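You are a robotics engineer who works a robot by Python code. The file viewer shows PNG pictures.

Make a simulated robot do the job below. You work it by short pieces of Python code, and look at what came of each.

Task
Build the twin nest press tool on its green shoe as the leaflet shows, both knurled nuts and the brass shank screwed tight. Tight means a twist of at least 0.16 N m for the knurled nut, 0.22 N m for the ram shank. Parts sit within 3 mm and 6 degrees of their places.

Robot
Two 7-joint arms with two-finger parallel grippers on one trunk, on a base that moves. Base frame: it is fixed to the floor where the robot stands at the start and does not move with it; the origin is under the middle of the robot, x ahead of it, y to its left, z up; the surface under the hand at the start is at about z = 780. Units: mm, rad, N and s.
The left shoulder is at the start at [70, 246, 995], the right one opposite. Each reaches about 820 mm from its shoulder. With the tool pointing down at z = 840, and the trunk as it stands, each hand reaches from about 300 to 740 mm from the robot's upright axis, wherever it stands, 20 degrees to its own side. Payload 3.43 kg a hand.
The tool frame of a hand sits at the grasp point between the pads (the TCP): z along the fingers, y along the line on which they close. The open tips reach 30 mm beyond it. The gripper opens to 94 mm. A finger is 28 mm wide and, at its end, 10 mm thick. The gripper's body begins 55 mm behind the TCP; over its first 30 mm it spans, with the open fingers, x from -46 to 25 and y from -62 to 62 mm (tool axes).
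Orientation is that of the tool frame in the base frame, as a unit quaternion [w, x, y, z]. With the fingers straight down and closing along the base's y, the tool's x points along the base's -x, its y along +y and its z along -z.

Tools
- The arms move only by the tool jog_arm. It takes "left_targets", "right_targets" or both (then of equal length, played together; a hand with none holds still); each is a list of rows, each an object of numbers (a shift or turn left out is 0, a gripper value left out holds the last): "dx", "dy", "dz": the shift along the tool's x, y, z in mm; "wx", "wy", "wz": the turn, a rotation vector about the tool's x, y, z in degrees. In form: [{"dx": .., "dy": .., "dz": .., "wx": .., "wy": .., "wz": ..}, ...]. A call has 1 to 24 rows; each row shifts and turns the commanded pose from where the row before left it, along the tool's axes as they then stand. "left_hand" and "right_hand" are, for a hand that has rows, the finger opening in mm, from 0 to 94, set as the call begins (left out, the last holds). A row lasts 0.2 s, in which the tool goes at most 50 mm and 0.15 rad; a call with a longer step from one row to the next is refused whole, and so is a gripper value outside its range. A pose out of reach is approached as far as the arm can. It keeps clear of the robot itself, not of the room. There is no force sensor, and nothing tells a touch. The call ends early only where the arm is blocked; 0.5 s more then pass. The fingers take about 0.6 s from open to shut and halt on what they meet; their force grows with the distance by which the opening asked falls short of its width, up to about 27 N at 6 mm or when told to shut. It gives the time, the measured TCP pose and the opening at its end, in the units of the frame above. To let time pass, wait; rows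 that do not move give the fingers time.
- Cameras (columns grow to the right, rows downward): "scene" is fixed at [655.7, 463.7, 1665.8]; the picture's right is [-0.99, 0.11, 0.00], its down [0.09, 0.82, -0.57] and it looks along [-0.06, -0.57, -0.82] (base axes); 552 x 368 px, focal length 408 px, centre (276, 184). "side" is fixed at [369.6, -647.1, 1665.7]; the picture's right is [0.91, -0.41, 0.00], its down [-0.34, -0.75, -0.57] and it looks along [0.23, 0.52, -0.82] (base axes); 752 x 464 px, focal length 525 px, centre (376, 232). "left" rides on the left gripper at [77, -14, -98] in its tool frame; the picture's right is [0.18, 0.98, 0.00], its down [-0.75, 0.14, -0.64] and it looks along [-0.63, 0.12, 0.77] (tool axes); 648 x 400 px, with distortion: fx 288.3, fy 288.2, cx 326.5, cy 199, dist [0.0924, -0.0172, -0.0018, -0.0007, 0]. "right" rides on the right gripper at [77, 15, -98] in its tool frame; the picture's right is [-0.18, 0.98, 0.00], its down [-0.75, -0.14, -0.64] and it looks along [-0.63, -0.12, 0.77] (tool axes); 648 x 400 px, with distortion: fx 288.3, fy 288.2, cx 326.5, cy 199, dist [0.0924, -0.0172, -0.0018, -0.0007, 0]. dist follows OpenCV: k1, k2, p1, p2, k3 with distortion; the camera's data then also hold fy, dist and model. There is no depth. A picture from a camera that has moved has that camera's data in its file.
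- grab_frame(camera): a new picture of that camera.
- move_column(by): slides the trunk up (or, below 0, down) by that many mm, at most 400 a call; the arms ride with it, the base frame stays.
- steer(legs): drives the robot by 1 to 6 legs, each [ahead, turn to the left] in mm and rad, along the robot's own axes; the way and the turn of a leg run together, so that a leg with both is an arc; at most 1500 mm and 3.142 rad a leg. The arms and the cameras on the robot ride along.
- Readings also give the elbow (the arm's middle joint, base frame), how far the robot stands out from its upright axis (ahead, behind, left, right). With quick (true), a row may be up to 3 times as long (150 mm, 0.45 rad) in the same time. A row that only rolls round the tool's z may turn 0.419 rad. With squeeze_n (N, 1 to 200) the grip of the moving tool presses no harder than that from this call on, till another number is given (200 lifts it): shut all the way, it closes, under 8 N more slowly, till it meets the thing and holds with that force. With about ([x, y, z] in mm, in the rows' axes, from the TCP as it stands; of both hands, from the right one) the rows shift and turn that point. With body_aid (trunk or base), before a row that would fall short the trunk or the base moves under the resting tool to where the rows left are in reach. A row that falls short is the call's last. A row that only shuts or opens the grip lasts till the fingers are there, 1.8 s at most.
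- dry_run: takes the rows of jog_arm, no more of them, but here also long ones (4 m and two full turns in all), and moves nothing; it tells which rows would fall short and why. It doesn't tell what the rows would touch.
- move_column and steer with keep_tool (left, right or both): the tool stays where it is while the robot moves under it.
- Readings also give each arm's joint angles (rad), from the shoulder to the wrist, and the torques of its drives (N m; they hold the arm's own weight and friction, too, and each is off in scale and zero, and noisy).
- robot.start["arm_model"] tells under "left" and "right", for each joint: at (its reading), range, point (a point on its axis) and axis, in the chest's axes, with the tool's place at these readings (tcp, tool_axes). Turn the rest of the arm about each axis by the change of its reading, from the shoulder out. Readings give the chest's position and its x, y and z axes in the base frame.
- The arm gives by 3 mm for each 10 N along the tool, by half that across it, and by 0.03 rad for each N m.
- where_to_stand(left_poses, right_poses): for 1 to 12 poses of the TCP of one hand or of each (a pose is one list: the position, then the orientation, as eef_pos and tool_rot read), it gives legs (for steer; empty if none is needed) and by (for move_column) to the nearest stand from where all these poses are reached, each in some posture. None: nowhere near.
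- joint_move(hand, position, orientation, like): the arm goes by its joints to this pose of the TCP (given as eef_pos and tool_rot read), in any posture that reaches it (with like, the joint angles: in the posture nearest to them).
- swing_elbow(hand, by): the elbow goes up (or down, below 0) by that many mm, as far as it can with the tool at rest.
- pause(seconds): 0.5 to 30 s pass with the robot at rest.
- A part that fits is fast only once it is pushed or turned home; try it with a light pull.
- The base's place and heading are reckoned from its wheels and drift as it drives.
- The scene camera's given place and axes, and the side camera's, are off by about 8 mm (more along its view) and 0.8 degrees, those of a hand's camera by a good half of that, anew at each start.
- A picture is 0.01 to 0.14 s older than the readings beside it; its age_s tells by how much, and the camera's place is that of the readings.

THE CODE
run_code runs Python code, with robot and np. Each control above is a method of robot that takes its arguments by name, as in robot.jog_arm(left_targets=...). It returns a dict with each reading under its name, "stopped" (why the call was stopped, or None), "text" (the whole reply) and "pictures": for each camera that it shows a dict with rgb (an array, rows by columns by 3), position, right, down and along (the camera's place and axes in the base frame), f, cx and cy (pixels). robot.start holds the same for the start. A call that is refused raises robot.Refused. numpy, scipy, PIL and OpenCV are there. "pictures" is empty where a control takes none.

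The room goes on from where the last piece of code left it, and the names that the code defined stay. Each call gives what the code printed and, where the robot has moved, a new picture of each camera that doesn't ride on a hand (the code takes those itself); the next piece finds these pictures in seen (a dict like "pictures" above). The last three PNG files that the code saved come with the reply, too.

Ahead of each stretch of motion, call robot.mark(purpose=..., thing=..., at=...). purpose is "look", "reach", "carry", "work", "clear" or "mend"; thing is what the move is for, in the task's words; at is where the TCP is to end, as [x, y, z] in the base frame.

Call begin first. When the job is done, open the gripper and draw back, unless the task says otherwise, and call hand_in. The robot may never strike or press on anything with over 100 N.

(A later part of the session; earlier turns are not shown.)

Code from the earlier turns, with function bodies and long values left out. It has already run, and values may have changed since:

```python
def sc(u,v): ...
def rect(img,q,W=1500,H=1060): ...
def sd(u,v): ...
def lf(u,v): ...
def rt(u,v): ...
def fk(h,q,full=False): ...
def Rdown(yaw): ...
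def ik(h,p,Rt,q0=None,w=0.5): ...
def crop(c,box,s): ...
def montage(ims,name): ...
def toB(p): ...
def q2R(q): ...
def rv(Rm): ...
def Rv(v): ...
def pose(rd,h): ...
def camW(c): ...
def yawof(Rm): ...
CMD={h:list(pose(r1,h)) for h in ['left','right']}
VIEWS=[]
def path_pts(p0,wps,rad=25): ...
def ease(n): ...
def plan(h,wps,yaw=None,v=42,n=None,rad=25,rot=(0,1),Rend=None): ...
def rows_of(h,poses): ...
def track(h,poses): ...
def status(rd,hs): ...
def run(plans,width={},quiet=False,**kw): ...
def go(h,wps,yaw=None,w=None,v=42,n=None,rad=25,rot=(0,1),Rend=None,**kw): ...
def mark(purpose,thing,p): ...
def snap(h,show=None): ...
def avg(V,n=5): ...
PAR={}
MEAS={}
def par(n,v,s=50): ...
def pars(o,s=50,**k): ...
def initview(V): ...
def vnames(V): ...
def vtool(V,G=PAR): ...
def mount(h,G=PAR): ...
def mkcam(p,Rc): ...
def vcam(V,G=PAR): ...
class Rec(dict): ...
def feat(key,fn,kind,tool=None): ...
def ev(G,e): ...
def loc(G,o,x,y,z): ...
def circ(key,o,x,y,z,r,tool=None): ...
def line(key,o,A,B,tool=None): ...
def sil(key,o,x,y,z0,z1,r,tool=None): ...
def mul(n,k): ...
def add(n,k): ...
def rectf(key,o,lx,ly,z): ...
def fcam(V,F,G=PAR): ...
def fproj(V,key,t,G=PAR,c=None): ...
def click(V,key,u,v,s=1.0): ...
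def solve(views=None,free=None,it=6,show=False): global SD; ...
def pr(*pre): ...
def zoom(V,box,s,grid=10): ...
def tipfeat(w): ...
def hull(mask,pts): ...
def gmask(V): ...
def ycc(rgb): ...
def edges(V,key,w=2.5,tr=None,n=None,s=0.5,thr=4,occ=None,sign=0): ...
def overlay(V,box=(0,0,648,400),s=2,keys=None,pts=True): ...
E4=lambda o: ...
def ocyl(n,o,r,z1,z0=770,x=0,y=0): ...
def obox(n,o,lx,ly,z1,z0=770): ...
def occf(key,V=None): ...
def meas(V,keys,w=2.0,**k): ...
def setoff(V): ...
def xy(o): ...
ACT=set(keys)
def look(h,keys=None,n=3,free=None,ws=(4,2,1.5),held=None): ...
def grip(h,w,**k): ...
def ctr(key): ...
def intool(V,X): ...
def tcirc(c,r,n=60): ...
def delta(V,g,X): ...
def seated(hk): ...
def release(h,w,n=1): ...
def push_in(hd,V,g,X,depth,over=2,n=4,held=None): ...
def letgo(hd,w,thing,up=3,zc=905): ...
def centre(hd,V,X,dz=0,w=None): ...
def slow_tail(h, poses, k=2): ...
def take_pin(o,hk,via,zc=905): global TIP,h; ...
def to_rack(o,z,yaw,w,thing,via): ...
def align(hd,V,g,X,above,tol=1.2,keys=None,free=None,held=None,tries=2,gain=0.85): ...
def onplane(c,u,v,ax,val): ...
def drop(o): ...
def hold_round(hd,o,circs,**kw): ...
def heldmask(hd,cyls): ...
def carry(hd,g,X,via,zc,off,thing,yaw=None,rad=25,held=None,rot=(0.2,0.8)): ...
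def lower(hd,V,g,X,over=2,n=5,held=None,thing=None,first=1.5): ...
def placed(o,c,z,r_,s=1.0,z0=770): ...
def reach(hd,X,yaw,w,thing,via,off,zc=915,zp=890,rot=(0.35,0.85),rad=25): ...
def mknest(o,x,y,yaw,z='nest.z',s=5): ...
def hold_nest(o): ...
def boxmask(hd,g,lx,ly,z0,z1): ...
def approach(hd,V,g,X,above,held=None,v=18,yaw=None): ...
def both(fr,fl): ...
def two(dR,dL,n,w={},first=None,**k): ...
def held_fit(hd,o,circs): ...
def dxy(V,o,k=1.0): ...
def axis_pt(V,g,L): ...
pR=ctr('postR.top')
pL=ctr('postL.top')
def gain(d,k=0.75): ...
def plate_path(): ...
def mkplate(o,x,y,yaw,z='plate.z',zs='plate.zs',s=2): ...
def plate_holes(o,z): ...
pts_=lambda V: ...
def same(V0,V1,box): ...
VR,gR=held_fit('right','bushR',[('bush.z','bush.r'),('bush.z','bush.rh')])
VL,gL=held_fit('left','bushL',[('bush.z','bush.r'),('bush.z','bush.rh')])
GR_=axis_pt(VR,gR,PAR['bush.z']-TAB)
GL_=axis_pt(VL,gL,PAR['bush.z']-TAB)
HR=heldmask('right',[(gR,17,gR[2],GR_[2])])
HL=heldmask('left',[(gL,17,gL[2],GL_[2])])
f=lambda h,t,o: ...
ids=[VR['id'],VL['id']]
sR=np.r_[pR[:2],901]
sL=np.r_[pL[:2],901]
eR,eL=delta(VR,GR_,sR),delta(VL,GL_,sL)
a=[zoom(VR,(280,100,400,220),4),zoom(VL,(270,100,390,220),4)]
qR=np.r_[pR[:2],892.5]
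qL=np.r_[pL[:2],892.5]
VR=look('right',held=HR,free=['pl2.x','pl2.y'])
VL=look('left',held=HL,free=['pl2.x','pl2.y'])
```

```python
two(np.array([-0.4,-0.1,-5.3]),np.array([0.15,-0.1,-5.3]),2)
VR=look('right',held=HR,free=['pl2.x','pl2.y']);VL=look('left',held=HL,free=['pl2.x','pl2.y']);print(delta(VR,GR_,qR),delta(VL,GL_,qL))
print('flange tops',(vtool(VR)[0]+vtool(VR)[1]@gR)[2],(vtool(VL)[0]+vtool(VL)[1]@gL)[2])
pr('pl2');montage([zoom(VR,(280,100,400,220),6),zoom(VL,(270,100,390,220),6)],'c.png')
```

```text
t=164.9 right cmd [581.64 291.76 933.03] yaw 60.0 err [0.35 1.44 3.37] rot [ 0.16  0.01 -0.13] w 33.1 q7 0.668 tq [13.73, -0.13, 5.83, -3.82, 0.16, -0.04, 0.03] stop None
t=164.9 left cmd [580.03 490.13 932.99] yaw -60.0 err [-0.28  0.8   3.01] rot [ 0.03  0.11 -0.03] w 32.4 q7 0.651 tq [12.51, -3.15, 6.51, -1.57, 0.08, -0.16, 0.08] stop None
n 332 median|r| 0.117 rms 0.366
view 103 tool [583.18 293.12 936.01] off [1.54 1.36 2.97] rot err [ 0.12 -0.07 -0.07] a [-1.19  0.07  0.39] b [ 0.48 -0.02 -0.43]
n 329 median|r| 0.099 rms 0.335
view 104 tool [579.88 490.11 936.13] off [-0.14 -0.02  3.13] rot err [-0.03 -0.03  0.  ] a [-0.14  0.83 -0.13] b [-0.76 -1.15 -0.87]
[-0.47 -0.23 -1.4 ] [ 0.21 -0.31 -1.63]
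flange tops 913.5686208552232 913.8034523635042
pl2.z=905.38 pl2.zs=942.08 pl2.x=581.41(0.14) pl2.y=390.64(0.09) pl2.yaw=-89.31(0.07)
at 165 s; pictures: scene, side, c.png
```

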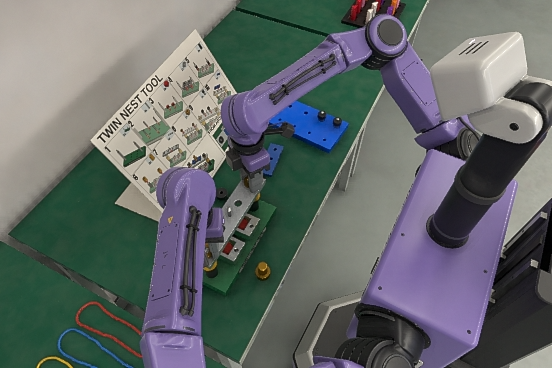

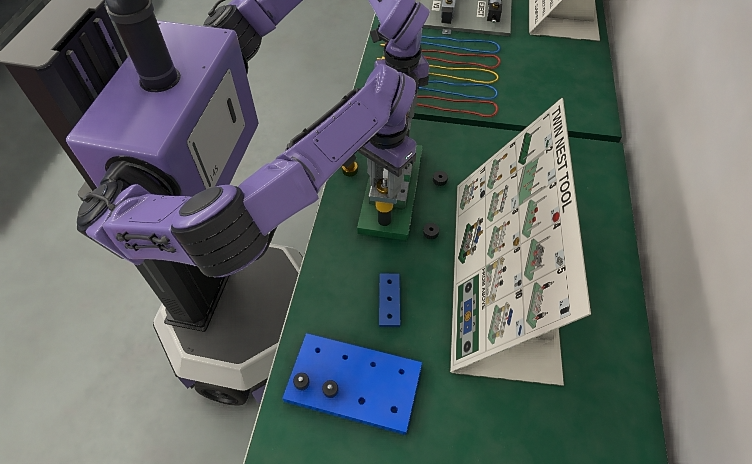

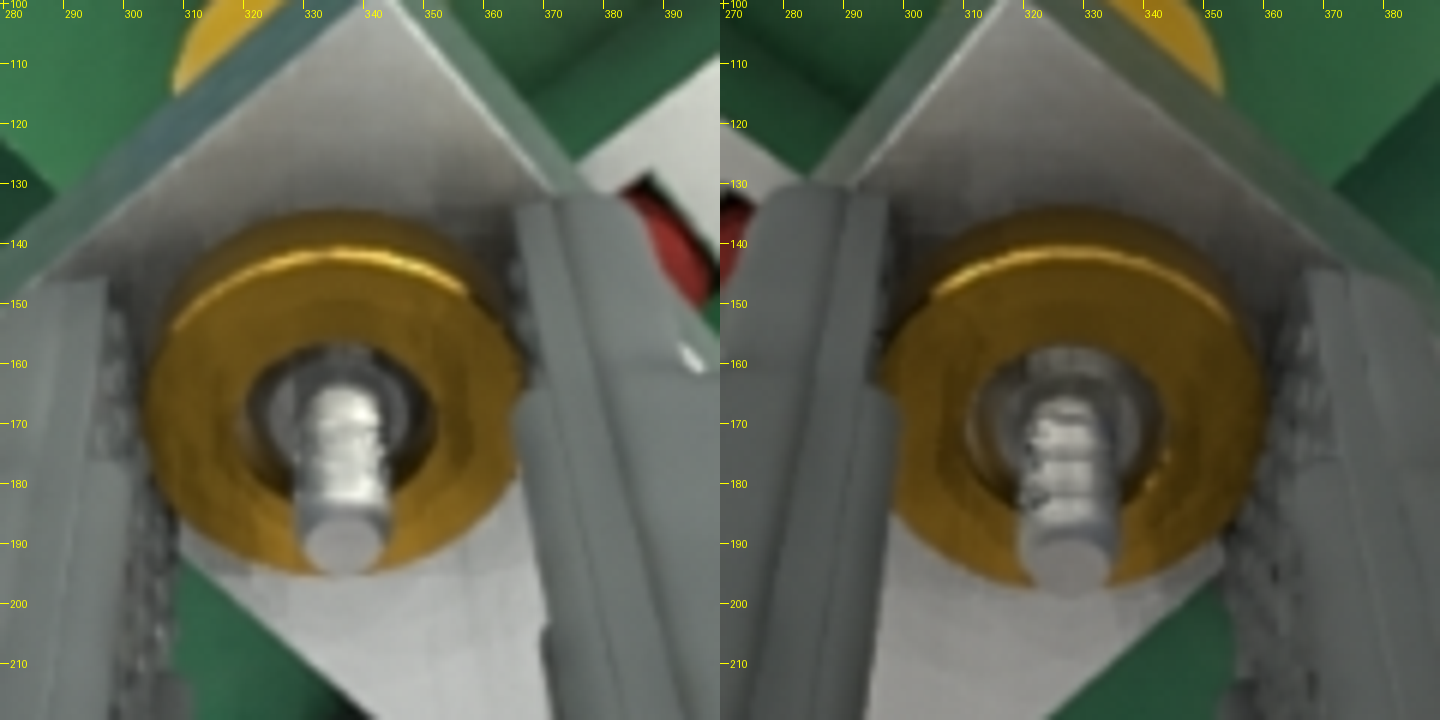

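```python
par('pun.zb',809,3);circ('pun1.b','pun1',0,0,'pun.zb',13);circ('pun0.b','pun0',0,0,'pun.zb',13)
for w in(4,1.5):
    for i,k in((22,'pun1.b'),(15,'pun0.b'),(15,'pun1.b'),(6,'pun1.b'),(6,'pun0.b')): edges(VIEWS[i],k,w=w,tr='near',thr=2)
    solve([22,15,6],['pun.zb'],it=3)
pr('pun.');a=overlay(VIEWS[22],(95,90,200,180),8,keys=['pun1.b','pun1','pun1t'])
for k in [k for k in MEAS if k[1] in('pun0.b','pun1.b')]: del MEAS[k]
mark('clear','brass bushes',np.r_[pR[:2],980])
two(np.array([0,0,2.5]),np.array([0,0,2.5]),1,{'right':42,'left':48},quiet=True)
par('bushp.z',913.5,1.5)
for s,p_ in(('R',pR),('L',pL)):
    pars('bp'+s,0.4,x=p_[0],y=p_[1]);circ('bp'+s,'bp'+s,0,0,'bushp.z','bush.r');ocyl('bp'+s,'bp'+s,17,'bushp.z',905);ACT.add('bp'+s)
tR=np.r_[xy('pun1'),874];oR=np.array([2.2,1.0,-0.5]);cR=CMD['right'][0];cL=CMD['left'][0]
mark('reach','punch',np.r_[xy('pun1'),841])
pl=both(lambda n:plan('right',[np.r_[cR[:2],985],[565,100,965],np.r_[tR[:2]-oR[:2],920],tR-oR],yaw=45,n=n,rad=25,rot=(0.15,0.6)),lambda n:plan('left',[np.r_[cL[:2],985],[590,630,990]],yaw=-20,n=n,rad=22,rot=(0.3,1)))
run({h:slow_tail(h,p,1) for h,p in pl.items()})
VR=look('right');print(intool(VR,np.r_[xy('pun1'),PAR['pun.z']]))
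VL=look('left',free=['bushp.']);pr('bushp')
overlay(VR).save('a.png');overlay(VL).save('b.png');a.save('c.png')
```

```text
pun.z=820.58 pun.zt=826.89 pun.r=12.76 pun.rt=3.93 pun.zb=810.06(0.06)
t=169.1 right cmd [551.86 -69.87 874.5 ] yaw 45.0 err [1.09 2.85 0.9 ] rot [-0.15  0.18  0.12] w 41.9 q7 0.414 tq [10.12, -7.33, 7.7, -1.19, -0.05, 0.11, 0.06] stop None
t=169.1 left cmd [590. 630. 990.] yaw -20.0 err [-2.19  1.17  0.6 ] rot [-0.26  0.2   0.1 ] w 48.3 q7 1.124 tq [12.07, -7.72, 7.83, -2.93, -0.11, -0.25, 0.18] stop None
n 218 median|r| 0.118 rms 0.39
view 105 tool [553.62 -66.39 874.64] off [1.76 3.47 0.14] rot err [-0.07  0.1   0.06] a [-0.67 -0.63  0.76] b [0.25 0.11 0.96]
[ 1.32 -2.08 54.06]
n 373 median|r| 0.112 rms 0.307
view 106 tool [588.48 631.15 990.59] off [-1.52  1.15  0.59] rot err [-0.31  0.14  0.06] a [-0.67  0.02  0.01] b [-2.11 -1.01 -0.25]
bushp.z=912.88(0.13)
at 169 s; pictures: scene, side, a.png, b.png, c.png
```

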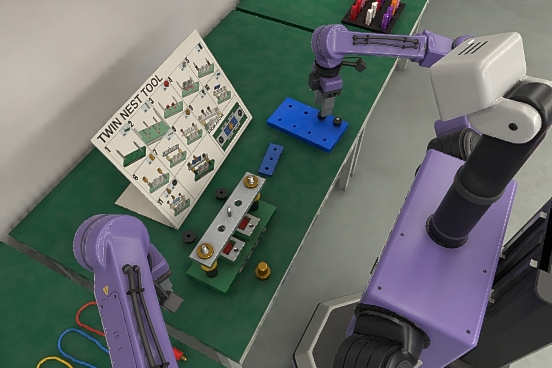

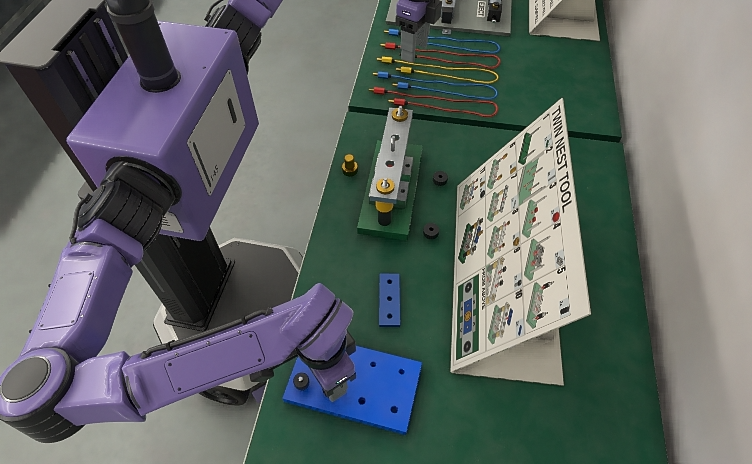

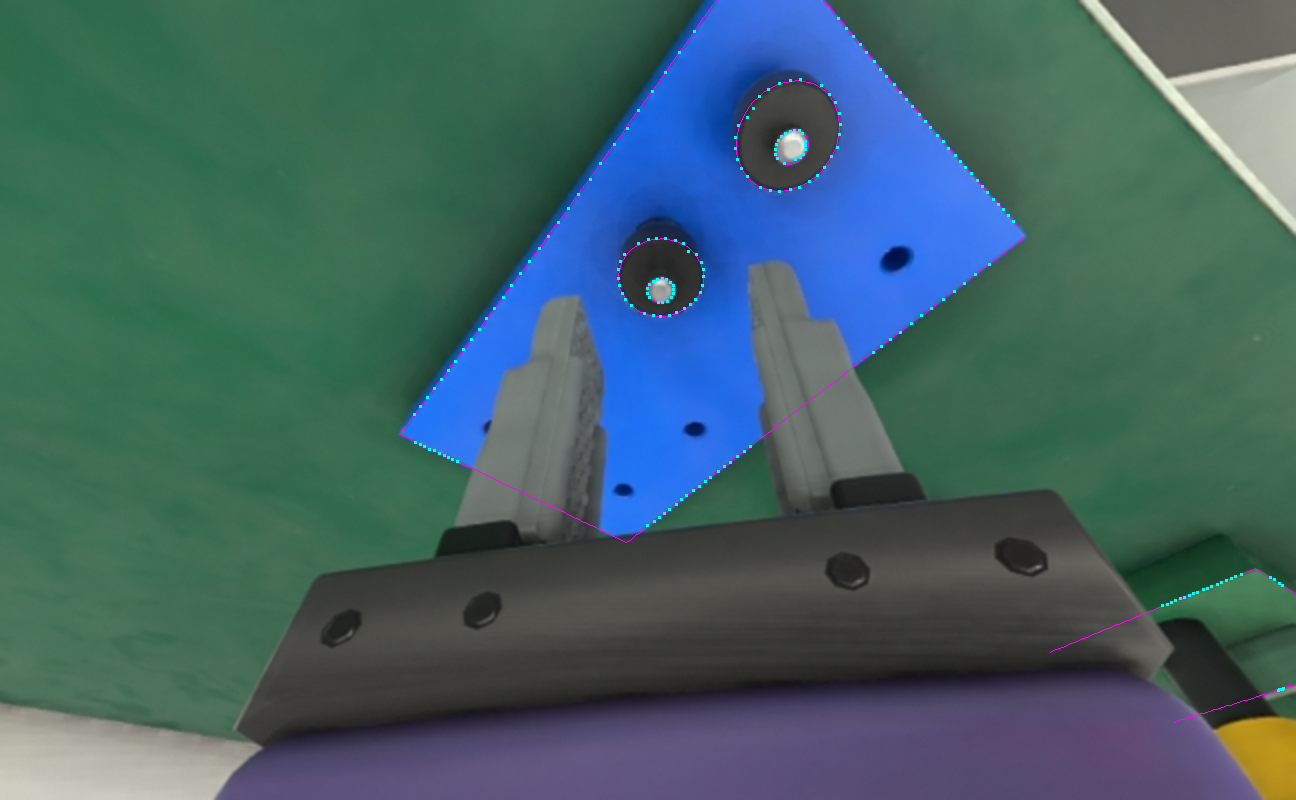

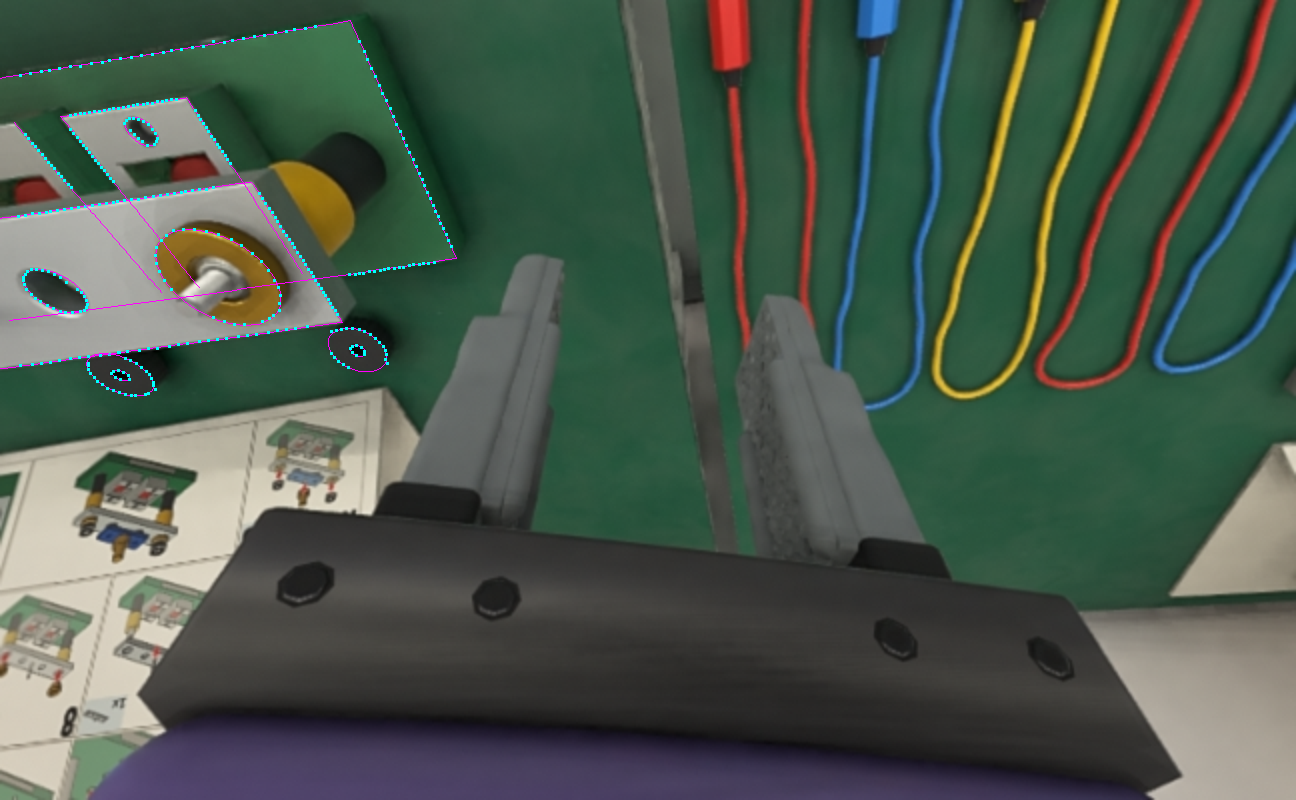

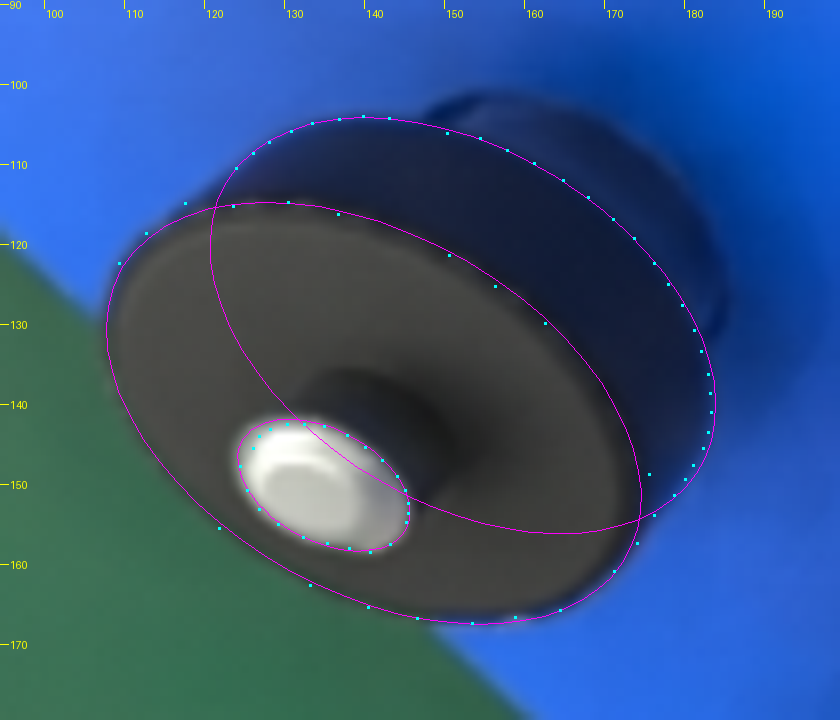

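```python
def pick_punch(o,V):
    go('right',[CMD['right'][0]+gain(np.r_[xy(o),841.3]-vtool(V)[0],.7)*[1,1,0]+[0,0,-9],CMD['right'][0]+gain(np.r_[xy(o),841.3]-vtool(V)[0],.7)],w=36,n=5,rad=2,quiet=True)
    V=look('right',n=2);e=intool(V,np.r_[xy(o),PAR['pun.z']]);print('in tool',e)
    if abs(e[1])>1.2: centre('right',V,xy(o))
    return hold_round('right',o,[('pun.z','pun.r'),('pun.zt','pun.rt')])
V,g=pick_punch('pun1',VR);a=overlay(V,(280,100,400,220),5)
G=axis_pt(V,g,PAR['pun.z']-809.0);HM=heldmask('right',[(g,13,g[2]-8,G[2]),(g,8,G[2],G[2]+30)]);print(G)
ACT.discard('pl2.h1');h=ctr('pl2.h1')+[0,0,1];print(h)
V=carry('right',G,h+[0,0,36],[[570,230,1015]],1015,np.array([1.0,1.0,0.3]),'punch',held=HM,rad=30)
VL=look('left')
overlay(V).save('a.png');montage([a,zoom(V,(280,100,400,220),5),zoom(VL,(0,100,100,220),5)],'b.png')
```

```text
n 199 median|r| 0.155 rms 0.384
view 107 tool [554.44 -71.01 841.65] off [2.27 0.59 0.48] rot err [-0.08  0.13  0.09] a [-0.21 -0.58  0.05] b [1.3  0.12 0.63]
in tool [-1.3   1.77 21.07]
n 211 median|r| 0.133 rms 0.418
view 108 tool [553.56 -68.84 841.12] off [ 1.78  0.62 -0.04] rot err [-0.08  0.11  0.05] a [-0.47  0.35  0.98] b [0.83 0.36 1.16]
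grip [-0.26  0.14 20.55] shifted [-0.44  0.28] w 24.6
[-0.29  0.13 32.12]
[580.97 426.73 905.38]
t=175.9 right cmd [579.86 425.44 973.21] yaw 45.0 err [1.06 0.97 1.79] rot [-0.16  0.02  0.01] w 24.6 q7 0.949 tq [14.96, 5.82, 5.67, -5.7, -0.02, 0.13, -0.01] stop None
n 319 median|r| 0.107 rms 0.376
view 109 tool [581.46 426.06 975.65] off [1.6  0.63 2.44] rot err [ 0.04 -0.05 -0.07] a [-0.53  0.34 -0.65] b [ 1.12 -0.71 -0.81]
to place [-0.62  0.35 -2.14]
n 340 median|r| 0.107 rms 0.381
view 110 tool [588.45 631.19 990.51] off [-1.55  1.19  0.51] rot err [-0.29  0.15  0.01] a [-0.65 -0.02 -0.01] b [-2.08 -0.96 -0.28]
at 176 s; pictures: scene, side, a.png, b.png
```

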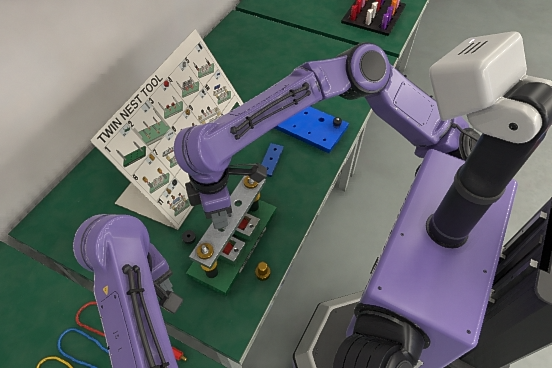

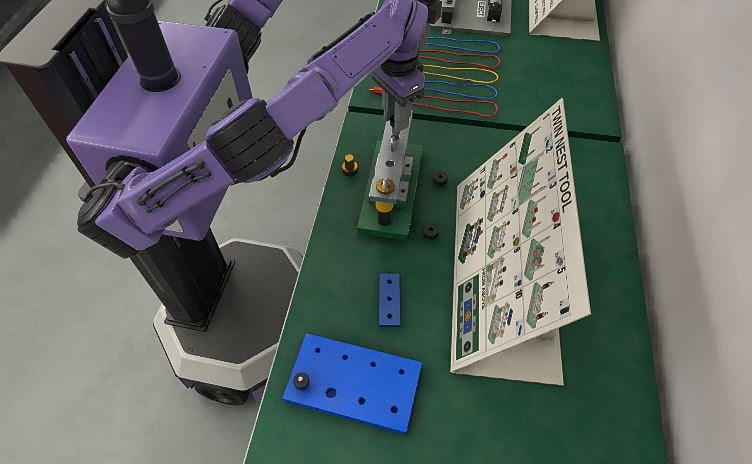

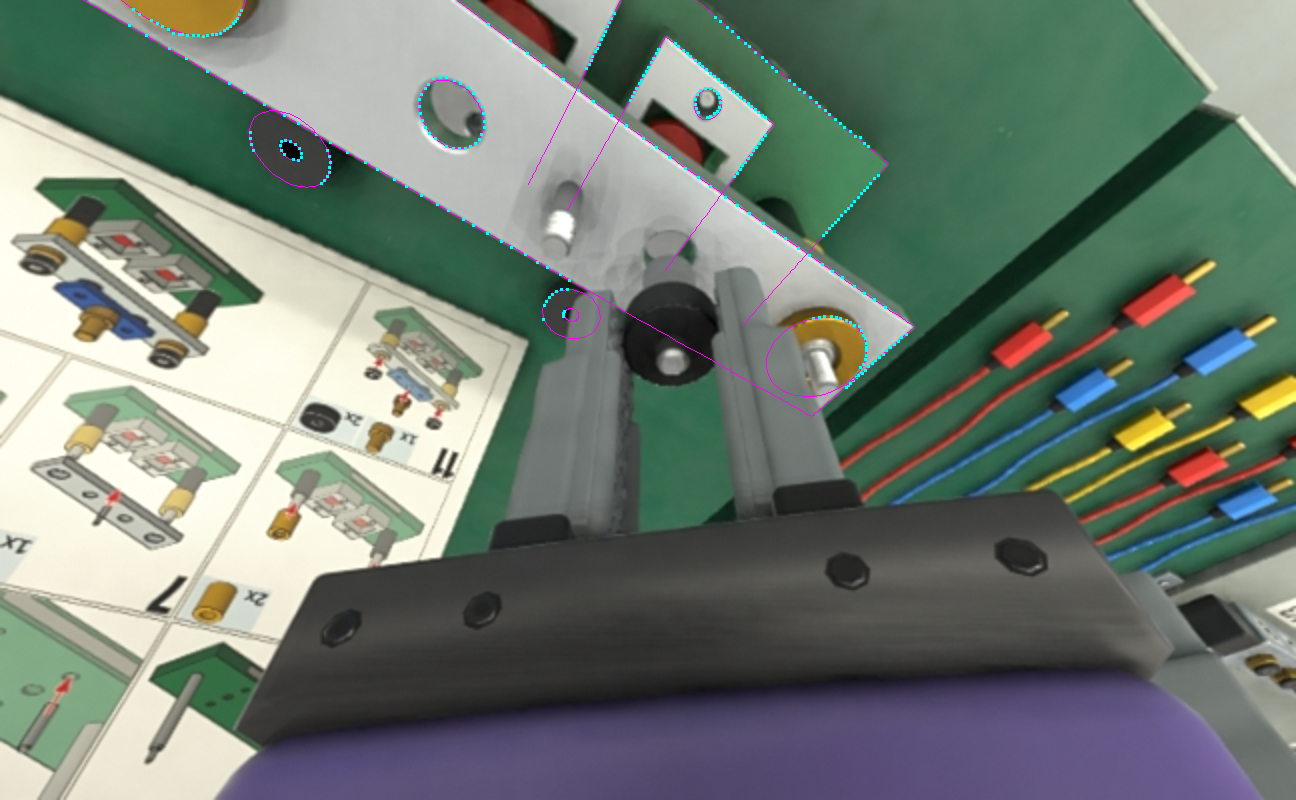

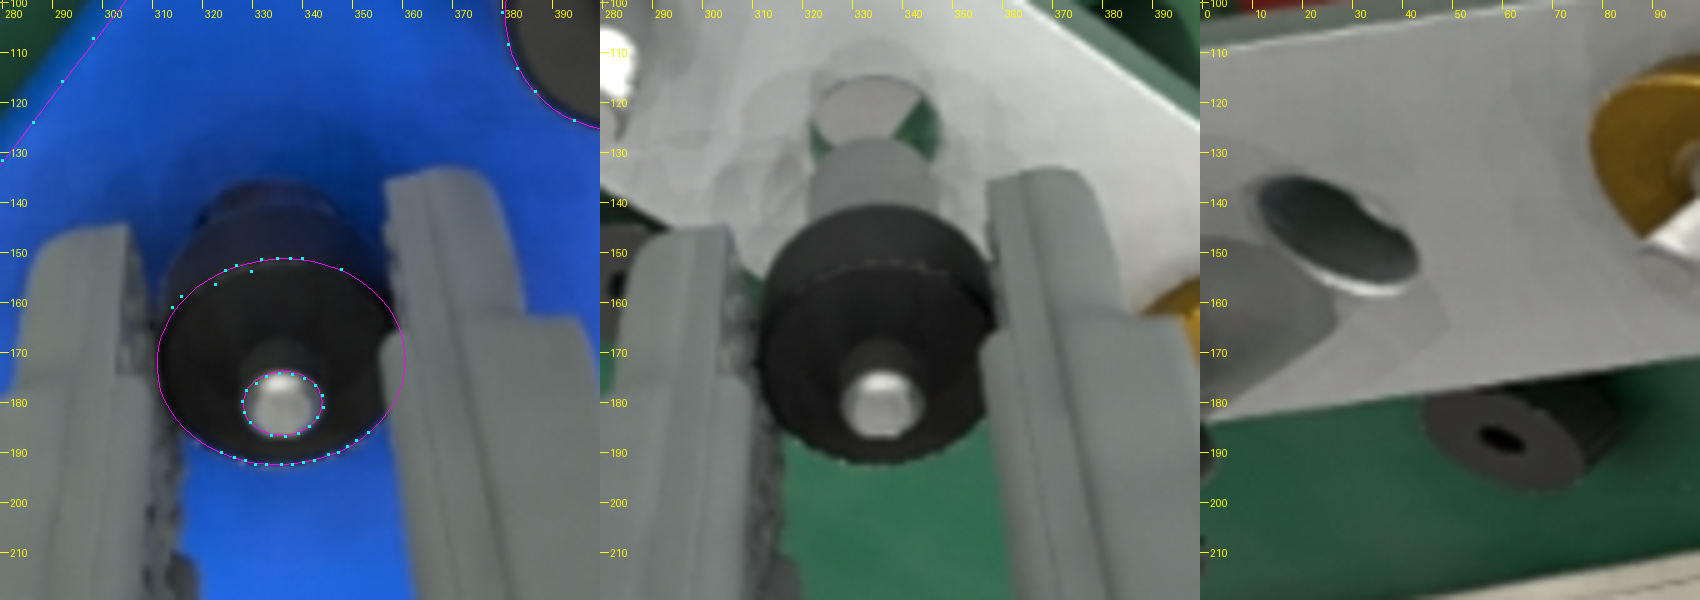

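```python
def seat_punch(V,h):
    mark('work','punch',np.r_[h[:2],937.5]);d=delta(V,G,h+[0,0,20]);c=CMD['right'][0]
    go('right',[c+gain(d,.8)*[1,1,0]+[0,0,-3],c+gain(d,.8)],n=4,rad=1)
    V=look('right',held=HM);e=delta(V,G,h+[0,0,20]);print('started',e)
    if e[2]>-2.5:
        go('right',[CMD['right'][0]+gain(delta(V,G,h),.5)-[0,0,1]],n=4);V=look('right',held=HM);print('left to go',delta(V,G,h))
    return V
V=seat_punch(V,h);zoom(V,(280,100,400,220),6).save('b.png')
```

```text
t=177.1 right cmd [579.36 425.72 955.06] yaw 45.0 err [-0.06  2.37  1.14] rot [-0.18 -0.15  0.01] w 24.6 q7 0.956 tq [15.38, 4.81, 6.17, -5.26, 0.26, 0.22, 0.04] stop None
n 326 median|r| 0.099 rms 0.418
view 111 tool [580.22 426.4  956.3 ] off [0.85 0.68 1.24] rot err [-0.01 -0.09 -0.06] a [-0.92  1.69 -0.1 ] b [1.03 0.08 0.06]
started [0.59 0.04 1.21]
t=178.2 right cmd [579.66 425.74 935.27] yaw 45.0 err [0.81 1.33 1.53] rot [-0.09 -0.07  0.01] w 24.6 q7 0.941 tq [14.7, 4.42, 5.86, -5.25, 0.04, 0.3, -0.01] stop None
n 319 median|r| 0.093 rms 0.47
view 112 tool [580.66 426.73 937.81] off [1.   0.99 2.54] rot err [-0.02 -0.05 -0.06] a [-0.19  0.33 -1.01] b [-0.56  0.05 -2.  ]
left to go [ 0.17 -0.29 -0.3 ]
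at 178 s; pictures: scene, side, b.png
```

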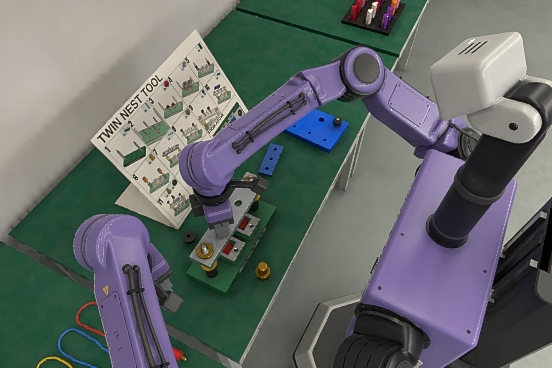

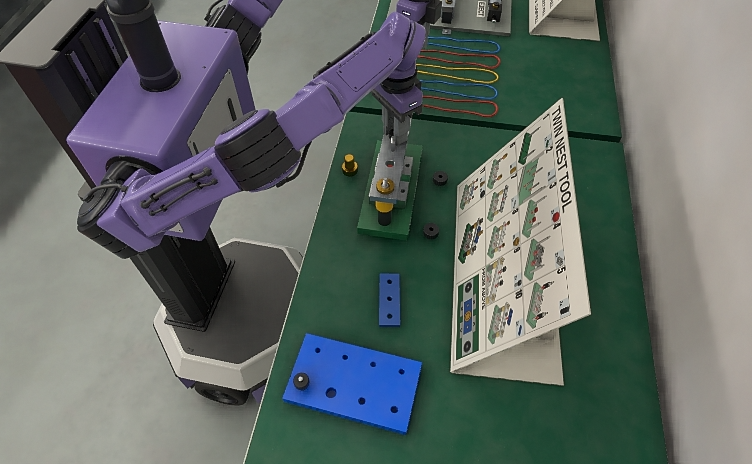

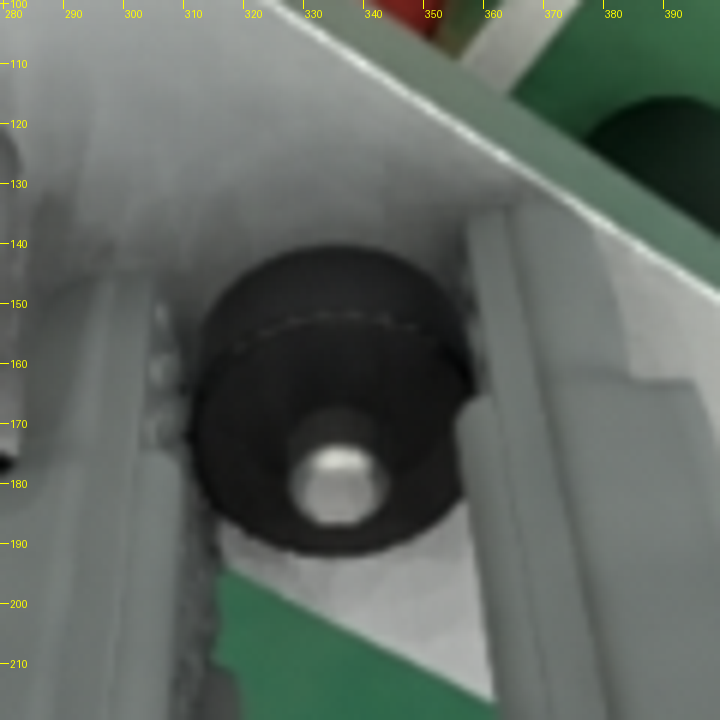

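```python
par('punp.z',PAR['pun.z']-809+905.4,1);par('punp.zt',PAR['pun.zt']-809+905.4,1)
def punch_placed(s,h):
    o='pp'+s;pars(o,0.5,x=h[0],y=h[1]);circ(o,o,0,0,'punp.z','pun.r');circ(o+'t',o,0,0,'punp.zt','pun.rt');ocyl(o,o,13,'punp.z',905);ACT.update([o,o+'t'])
letgo('right',38,'punch',up=2,zc=990);punch_placed('L',h)
tR=np.r_[xy('pun0'),872];oR=np.array([2.2,1.8,0]);cR=CMD['right'][0]
mark('reach','punch',np.r_[xy('pun0'),841])
run({'right':slow_tail('right',plan('right',[np.r_[cR[:2],992],[555,230,992],np.r_[tR[:2]-oR[:2],925],tR-oR],rad=25),1)})
V=look('right');print(intool(V,np.r_[xy('pun0'),PAR['pun.z']]))
VL=look('left',free=['ppL.','punp.']);pr('ppL','punp')
overlay(V).save('a.png');overlay(VL,(0,60,200,220),5).save('b.png')
```

```text
t=182.6 right cmd [502.15 -66.61 872.  ] yaw 45.0 err [2.21 1.96 2.  ] rot [-0.09 -0.07  0.12] w 37.8 q7 0.536 tq [7.99, -8.91, 7.2, -0.64, -0.04, 0.14, -0.01] stop None
n 194 median|r| 0.091 rms 0.312
view 113 tool [505.56 -65.52 874.36] off [3.41 1.09 2.36] rot err [-0.01 -0.02  0.02] a [-1.2   0.87 -0.36] b [ 1.2  -1.16  0.21]
[ 0.36  1.38 53.78]
n 380 median|r| 0.111 rms 0.321
view 114 tool [588.32 630.94 990.79] off [-1.68  0.94  0.79] rot err [-0.28  0.15  0.02] a [-0.71 -0.02 -0.09] b [-2.06 -1.01 -0.35]
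ppL.x=581.13(0.19) ppL.y=426.92(0.41)
punp.z=916.87(0.35) punp.zt=922.98(0.35)
at 183 s; pictures: scene, side, a.png, b.png
```

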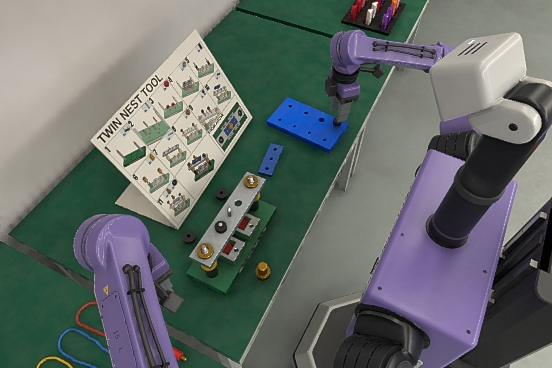

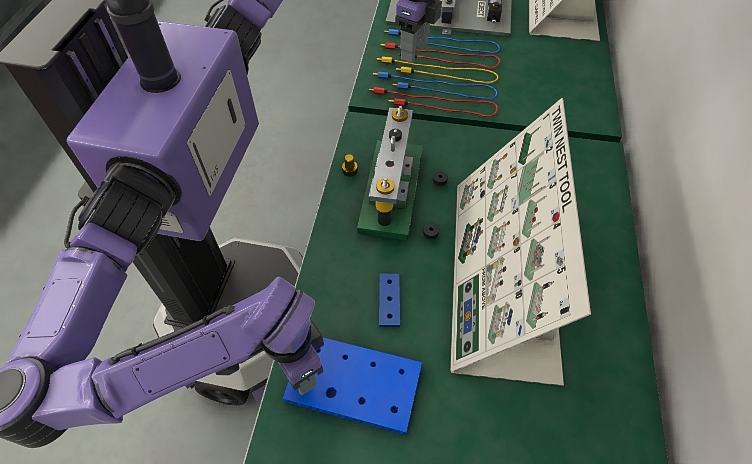

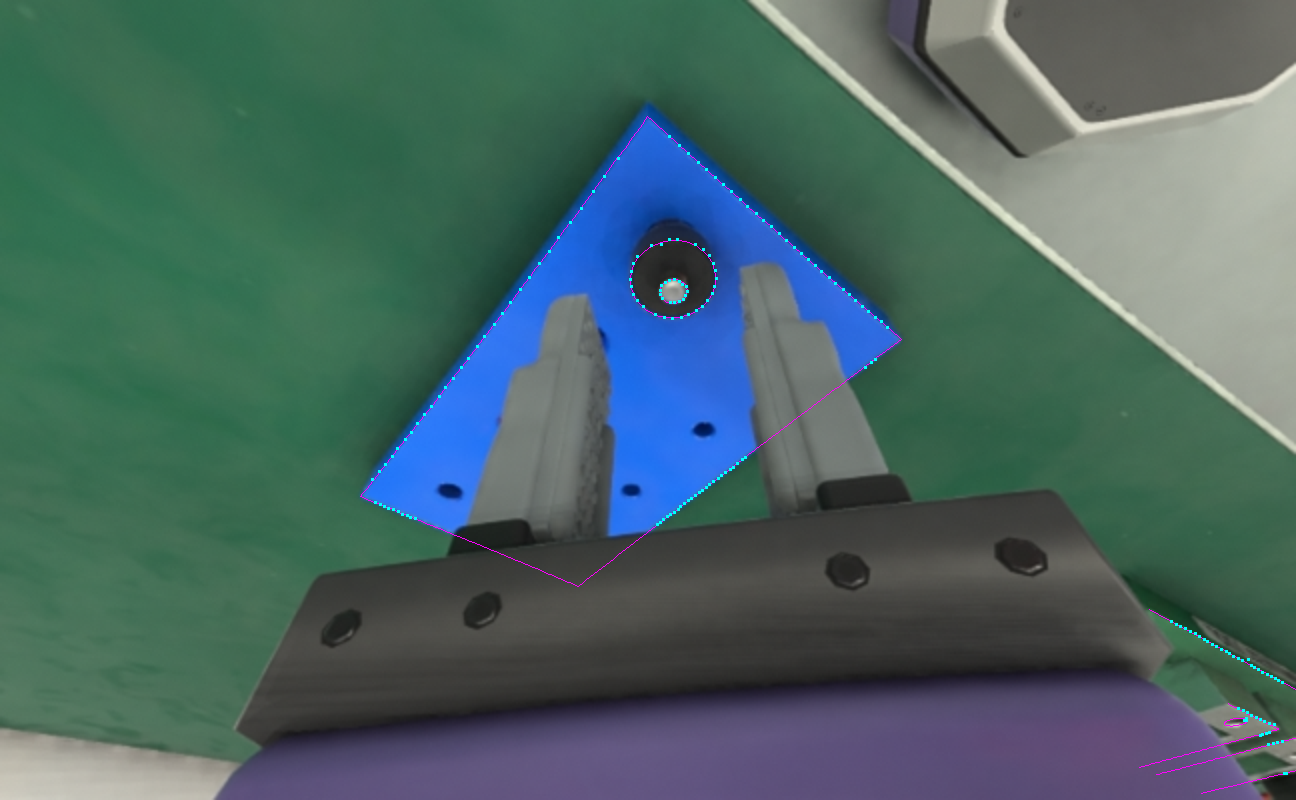

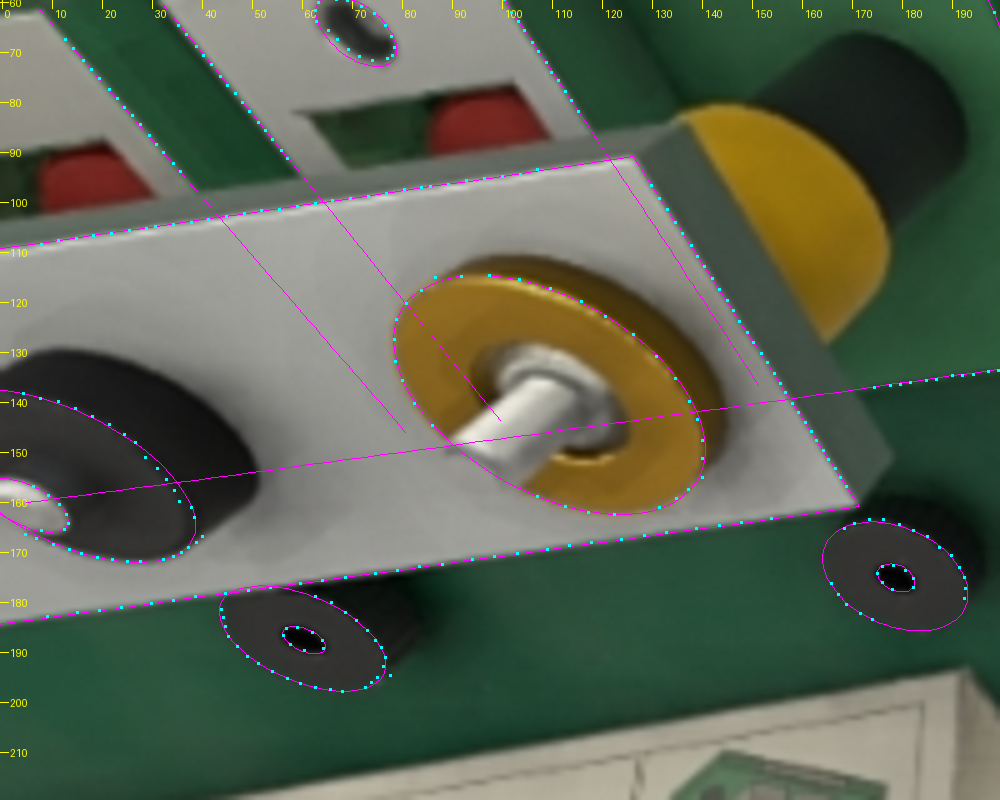

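```python
V,g=pick_punch('pun0',V);a=overlay(V,(280,100,400,220),5)
G=axis_pt(V,g,PAR['pun.z']-809.0);HM=heldmask('right',[(g,13,g[2]-8,G[2]),(g,8,G[2],G[2]+27)]);print(G)
ACT.discard('pl2.h2');h=ctr('pl2.h2')+[0,0,1];print(h)
V=carry('right',G,h+[0,0,32],[[555,200,1010]],900,np.array([1.3,1.1,1.5]),'punch',held=HM,rad=30) if False else None
tg=h+[0,0,32]-CMD['right'][1]@G;off=np.array([1.3,1.1,1.5]);c=CMD['right'][0];mark('carry','punch',tg)
run({'right':slow_tail('right',plan('right',[np.r_[c[:2],900],[555,200,1010],np.r_[tg[:2]-off[:2],1010],tg-off],rad=30))})
V=look('right',held=HM);print('to place',delta(V,G,h));b=zoom(V,(280,100,400,220),5)
V=align('right',V,G,h,30,tol=1.5,held=HM)
if np.hypot(*delta(V,G,h)[:2])<1.5: V=seat_punch(V,h)
overlay(V).save('a.png');montage([a,b,zoom(V,(280,100,400,220),5)],'b.png')
```

```text
n 118 median|r| 0.094 rms 0.293
view 115 tool [502.97 -64.98 839.55] off [1.66 1.13 0.61] rot err [-0.08 -0.09 -0.02] a [-0.77  0.68  0.05] b [ 0.05 -0.6   0.39]
in tool [-1.1  -0.82 18.97]
n 123 median|r| 0.129 rms 0.421
view 116 tool [503.07 -65.04 839.33] off [1.76 1.07 0.39] rot err [-0.08 -0.11 -0.02] a [-0.95  0.68  0.17] b [-0.04 -0.52  0.62]
grip [-1.06 -0.   18.75] shifted [-0.5  0.5] w 24.9
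[-1.06  0.03 30.33]
[581.85 354.55 905.38]
t=188.4 right cmd [579.82 352.68 966.21] yaw 45.0 err [-0.23  0.6   1.69] rot [-0.09 -0.07  0.01] w 24.9 q7 0.913 tq [14.98, 2.82, 6.38, -5.66, -0.03, 0.14, -0.02] stop None
n 385 median|r| 0.157 rms 0.425
view 117 tool [580.16 353.08 968.45] off [0.34 0.4  2.24] rot err [ 0.07 -0.02 -0.06] a [-0.57  0.2  -0.55] b [-0.64  0.21 -0.93]
to place [  0.95   0.66 -32.75]
t=189.7 right cmd [580.58 353.21 953.46] yaw 45.0 err [ 0.49 -0.14  0.34] rot [-0.07  0.09  0.12] w 24.9 q7 0.918 tq [15.5, 3.93, 6.2, -5.89, -0.27, -0.16, 0.04] stop None
n 401 median|r| 0.197 rms 0.434
view 118 tool [581.72 353.24 954.62] off [1.14 0.03 1.15] rot err [ 0.14 -0.04 -0.01] a [-0.66 -0.17 -0.82] b [ 0.99  1.05 -0.78]
started [-0.62  0.46  1.09]
t=190.9 right cmd [580.26 353.44 933.55] yaw 45.0 err [-0.4   0.15  2.35] rot [-0.18 -0.15  0.12] w 24.9 q7 0.913 tq [14.54, 1.9, 6.82, -5.05, 0.24, 0.38, -0.01] stop None
n 366 median|r| 0.163 rms 0.425
view 119 tool [580.95 354.04 936.44] off [0.69 0.6  2.88] rot err [-0.12 -0.09 -0.04] a [-1.09 -0.45 -0.54] b [ 1.07 -1.   -0.81]
left to go [ 0.12 -0.2  -0.73]
at 191 s; pictures: scene, side, a.png, b.png
```

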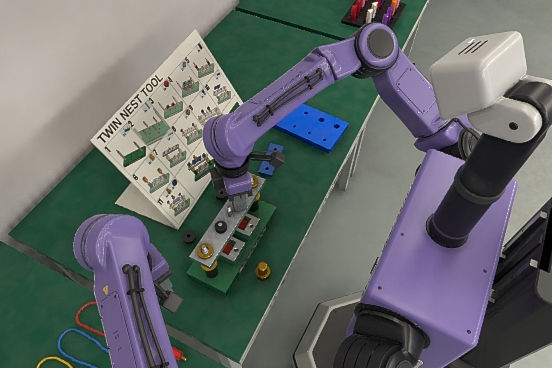

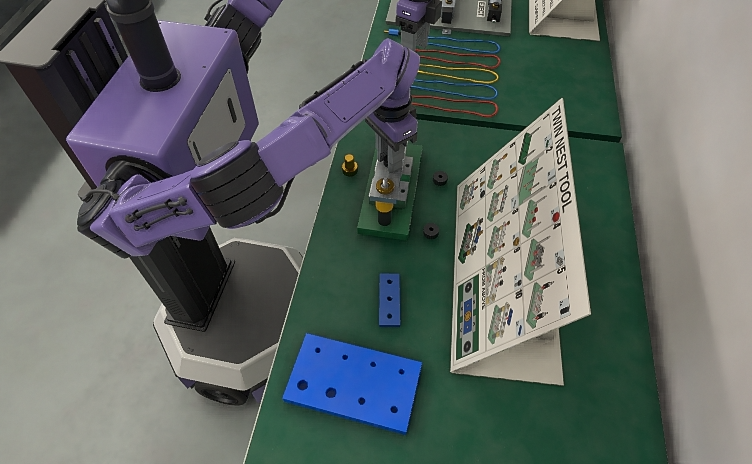

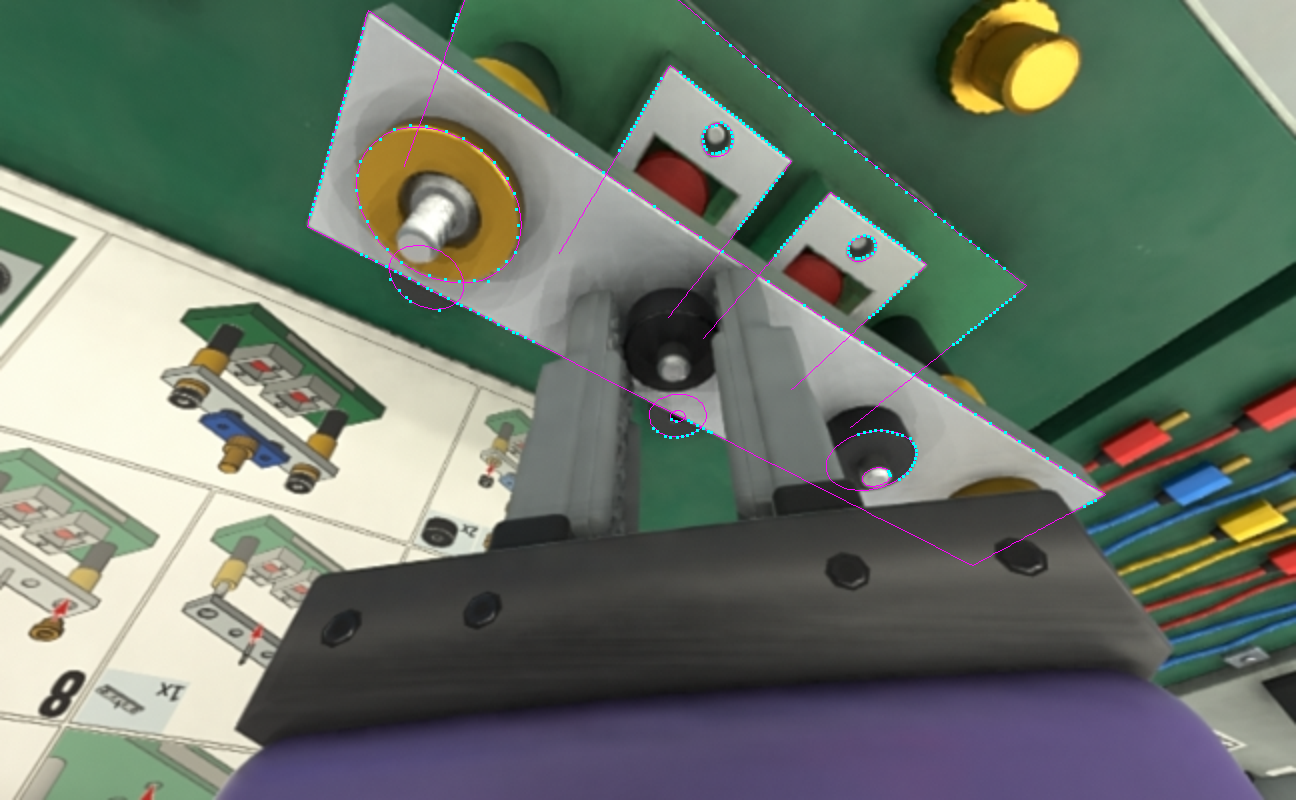

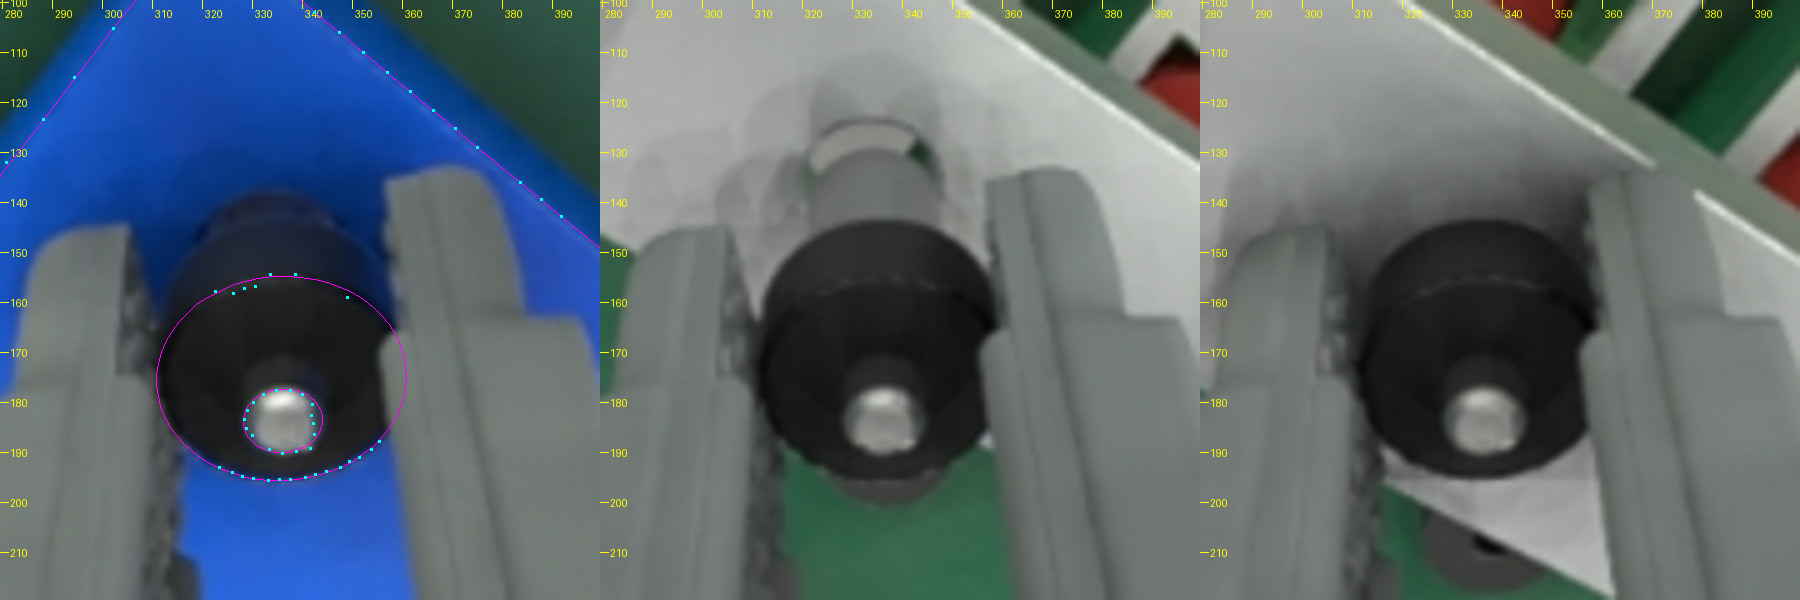

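```python
letgo('right',38,'punch',up=2.5,zc=990);punch_placed('R',h)
tR=np.r_[xy('blue'),846];oR=np.array([1.6,1.6,0.5]);cR=CMD['right'][0]
mark('reach','blue plate',np.r_[xy('blue'),811])
ps=slow_tail('right',plan('right',[np.r_[cR[:2],992],[605,220,992],np.r_[tR[:2]-oR[:2],930],tR-oR],yaw=PAR['blue.yaw']+90,rad=25,rot=(0.15,0.72)),1)
run({'right':ps})
V=look('right');print(intool(V,np.r_[xy('blue'),PAR['blue.z']]),PAR['blue.yaw']+90-yawof(vtool(V)[1]))
overlay(V).save('a.png')
```

```text
t=194.9 right cmd [619.07 123.79 845.5 ] yaw 99.4 err [-0.93  1.87  2.4 ] rot [0.   0.   0.07] w 37.6 q7 -0.202 tq [14.93, -1.05, 8.11, -1.18, -0.07, 0.12, -0.03] stop None
n 158 median|r| 0.135 rms 0.432
view 120 tool [618.25 125.32 847.18] off [-0.82  1.53  1.68] rot err [-0.05  0.01  0.02] a [-0.11  0.34  0.72] b [ 1.19  0.25 -0.61]
[ 0.28 -2.41 58.26] -0.022316439722246173
at 195 s; pictures: scene, side, a.png
```

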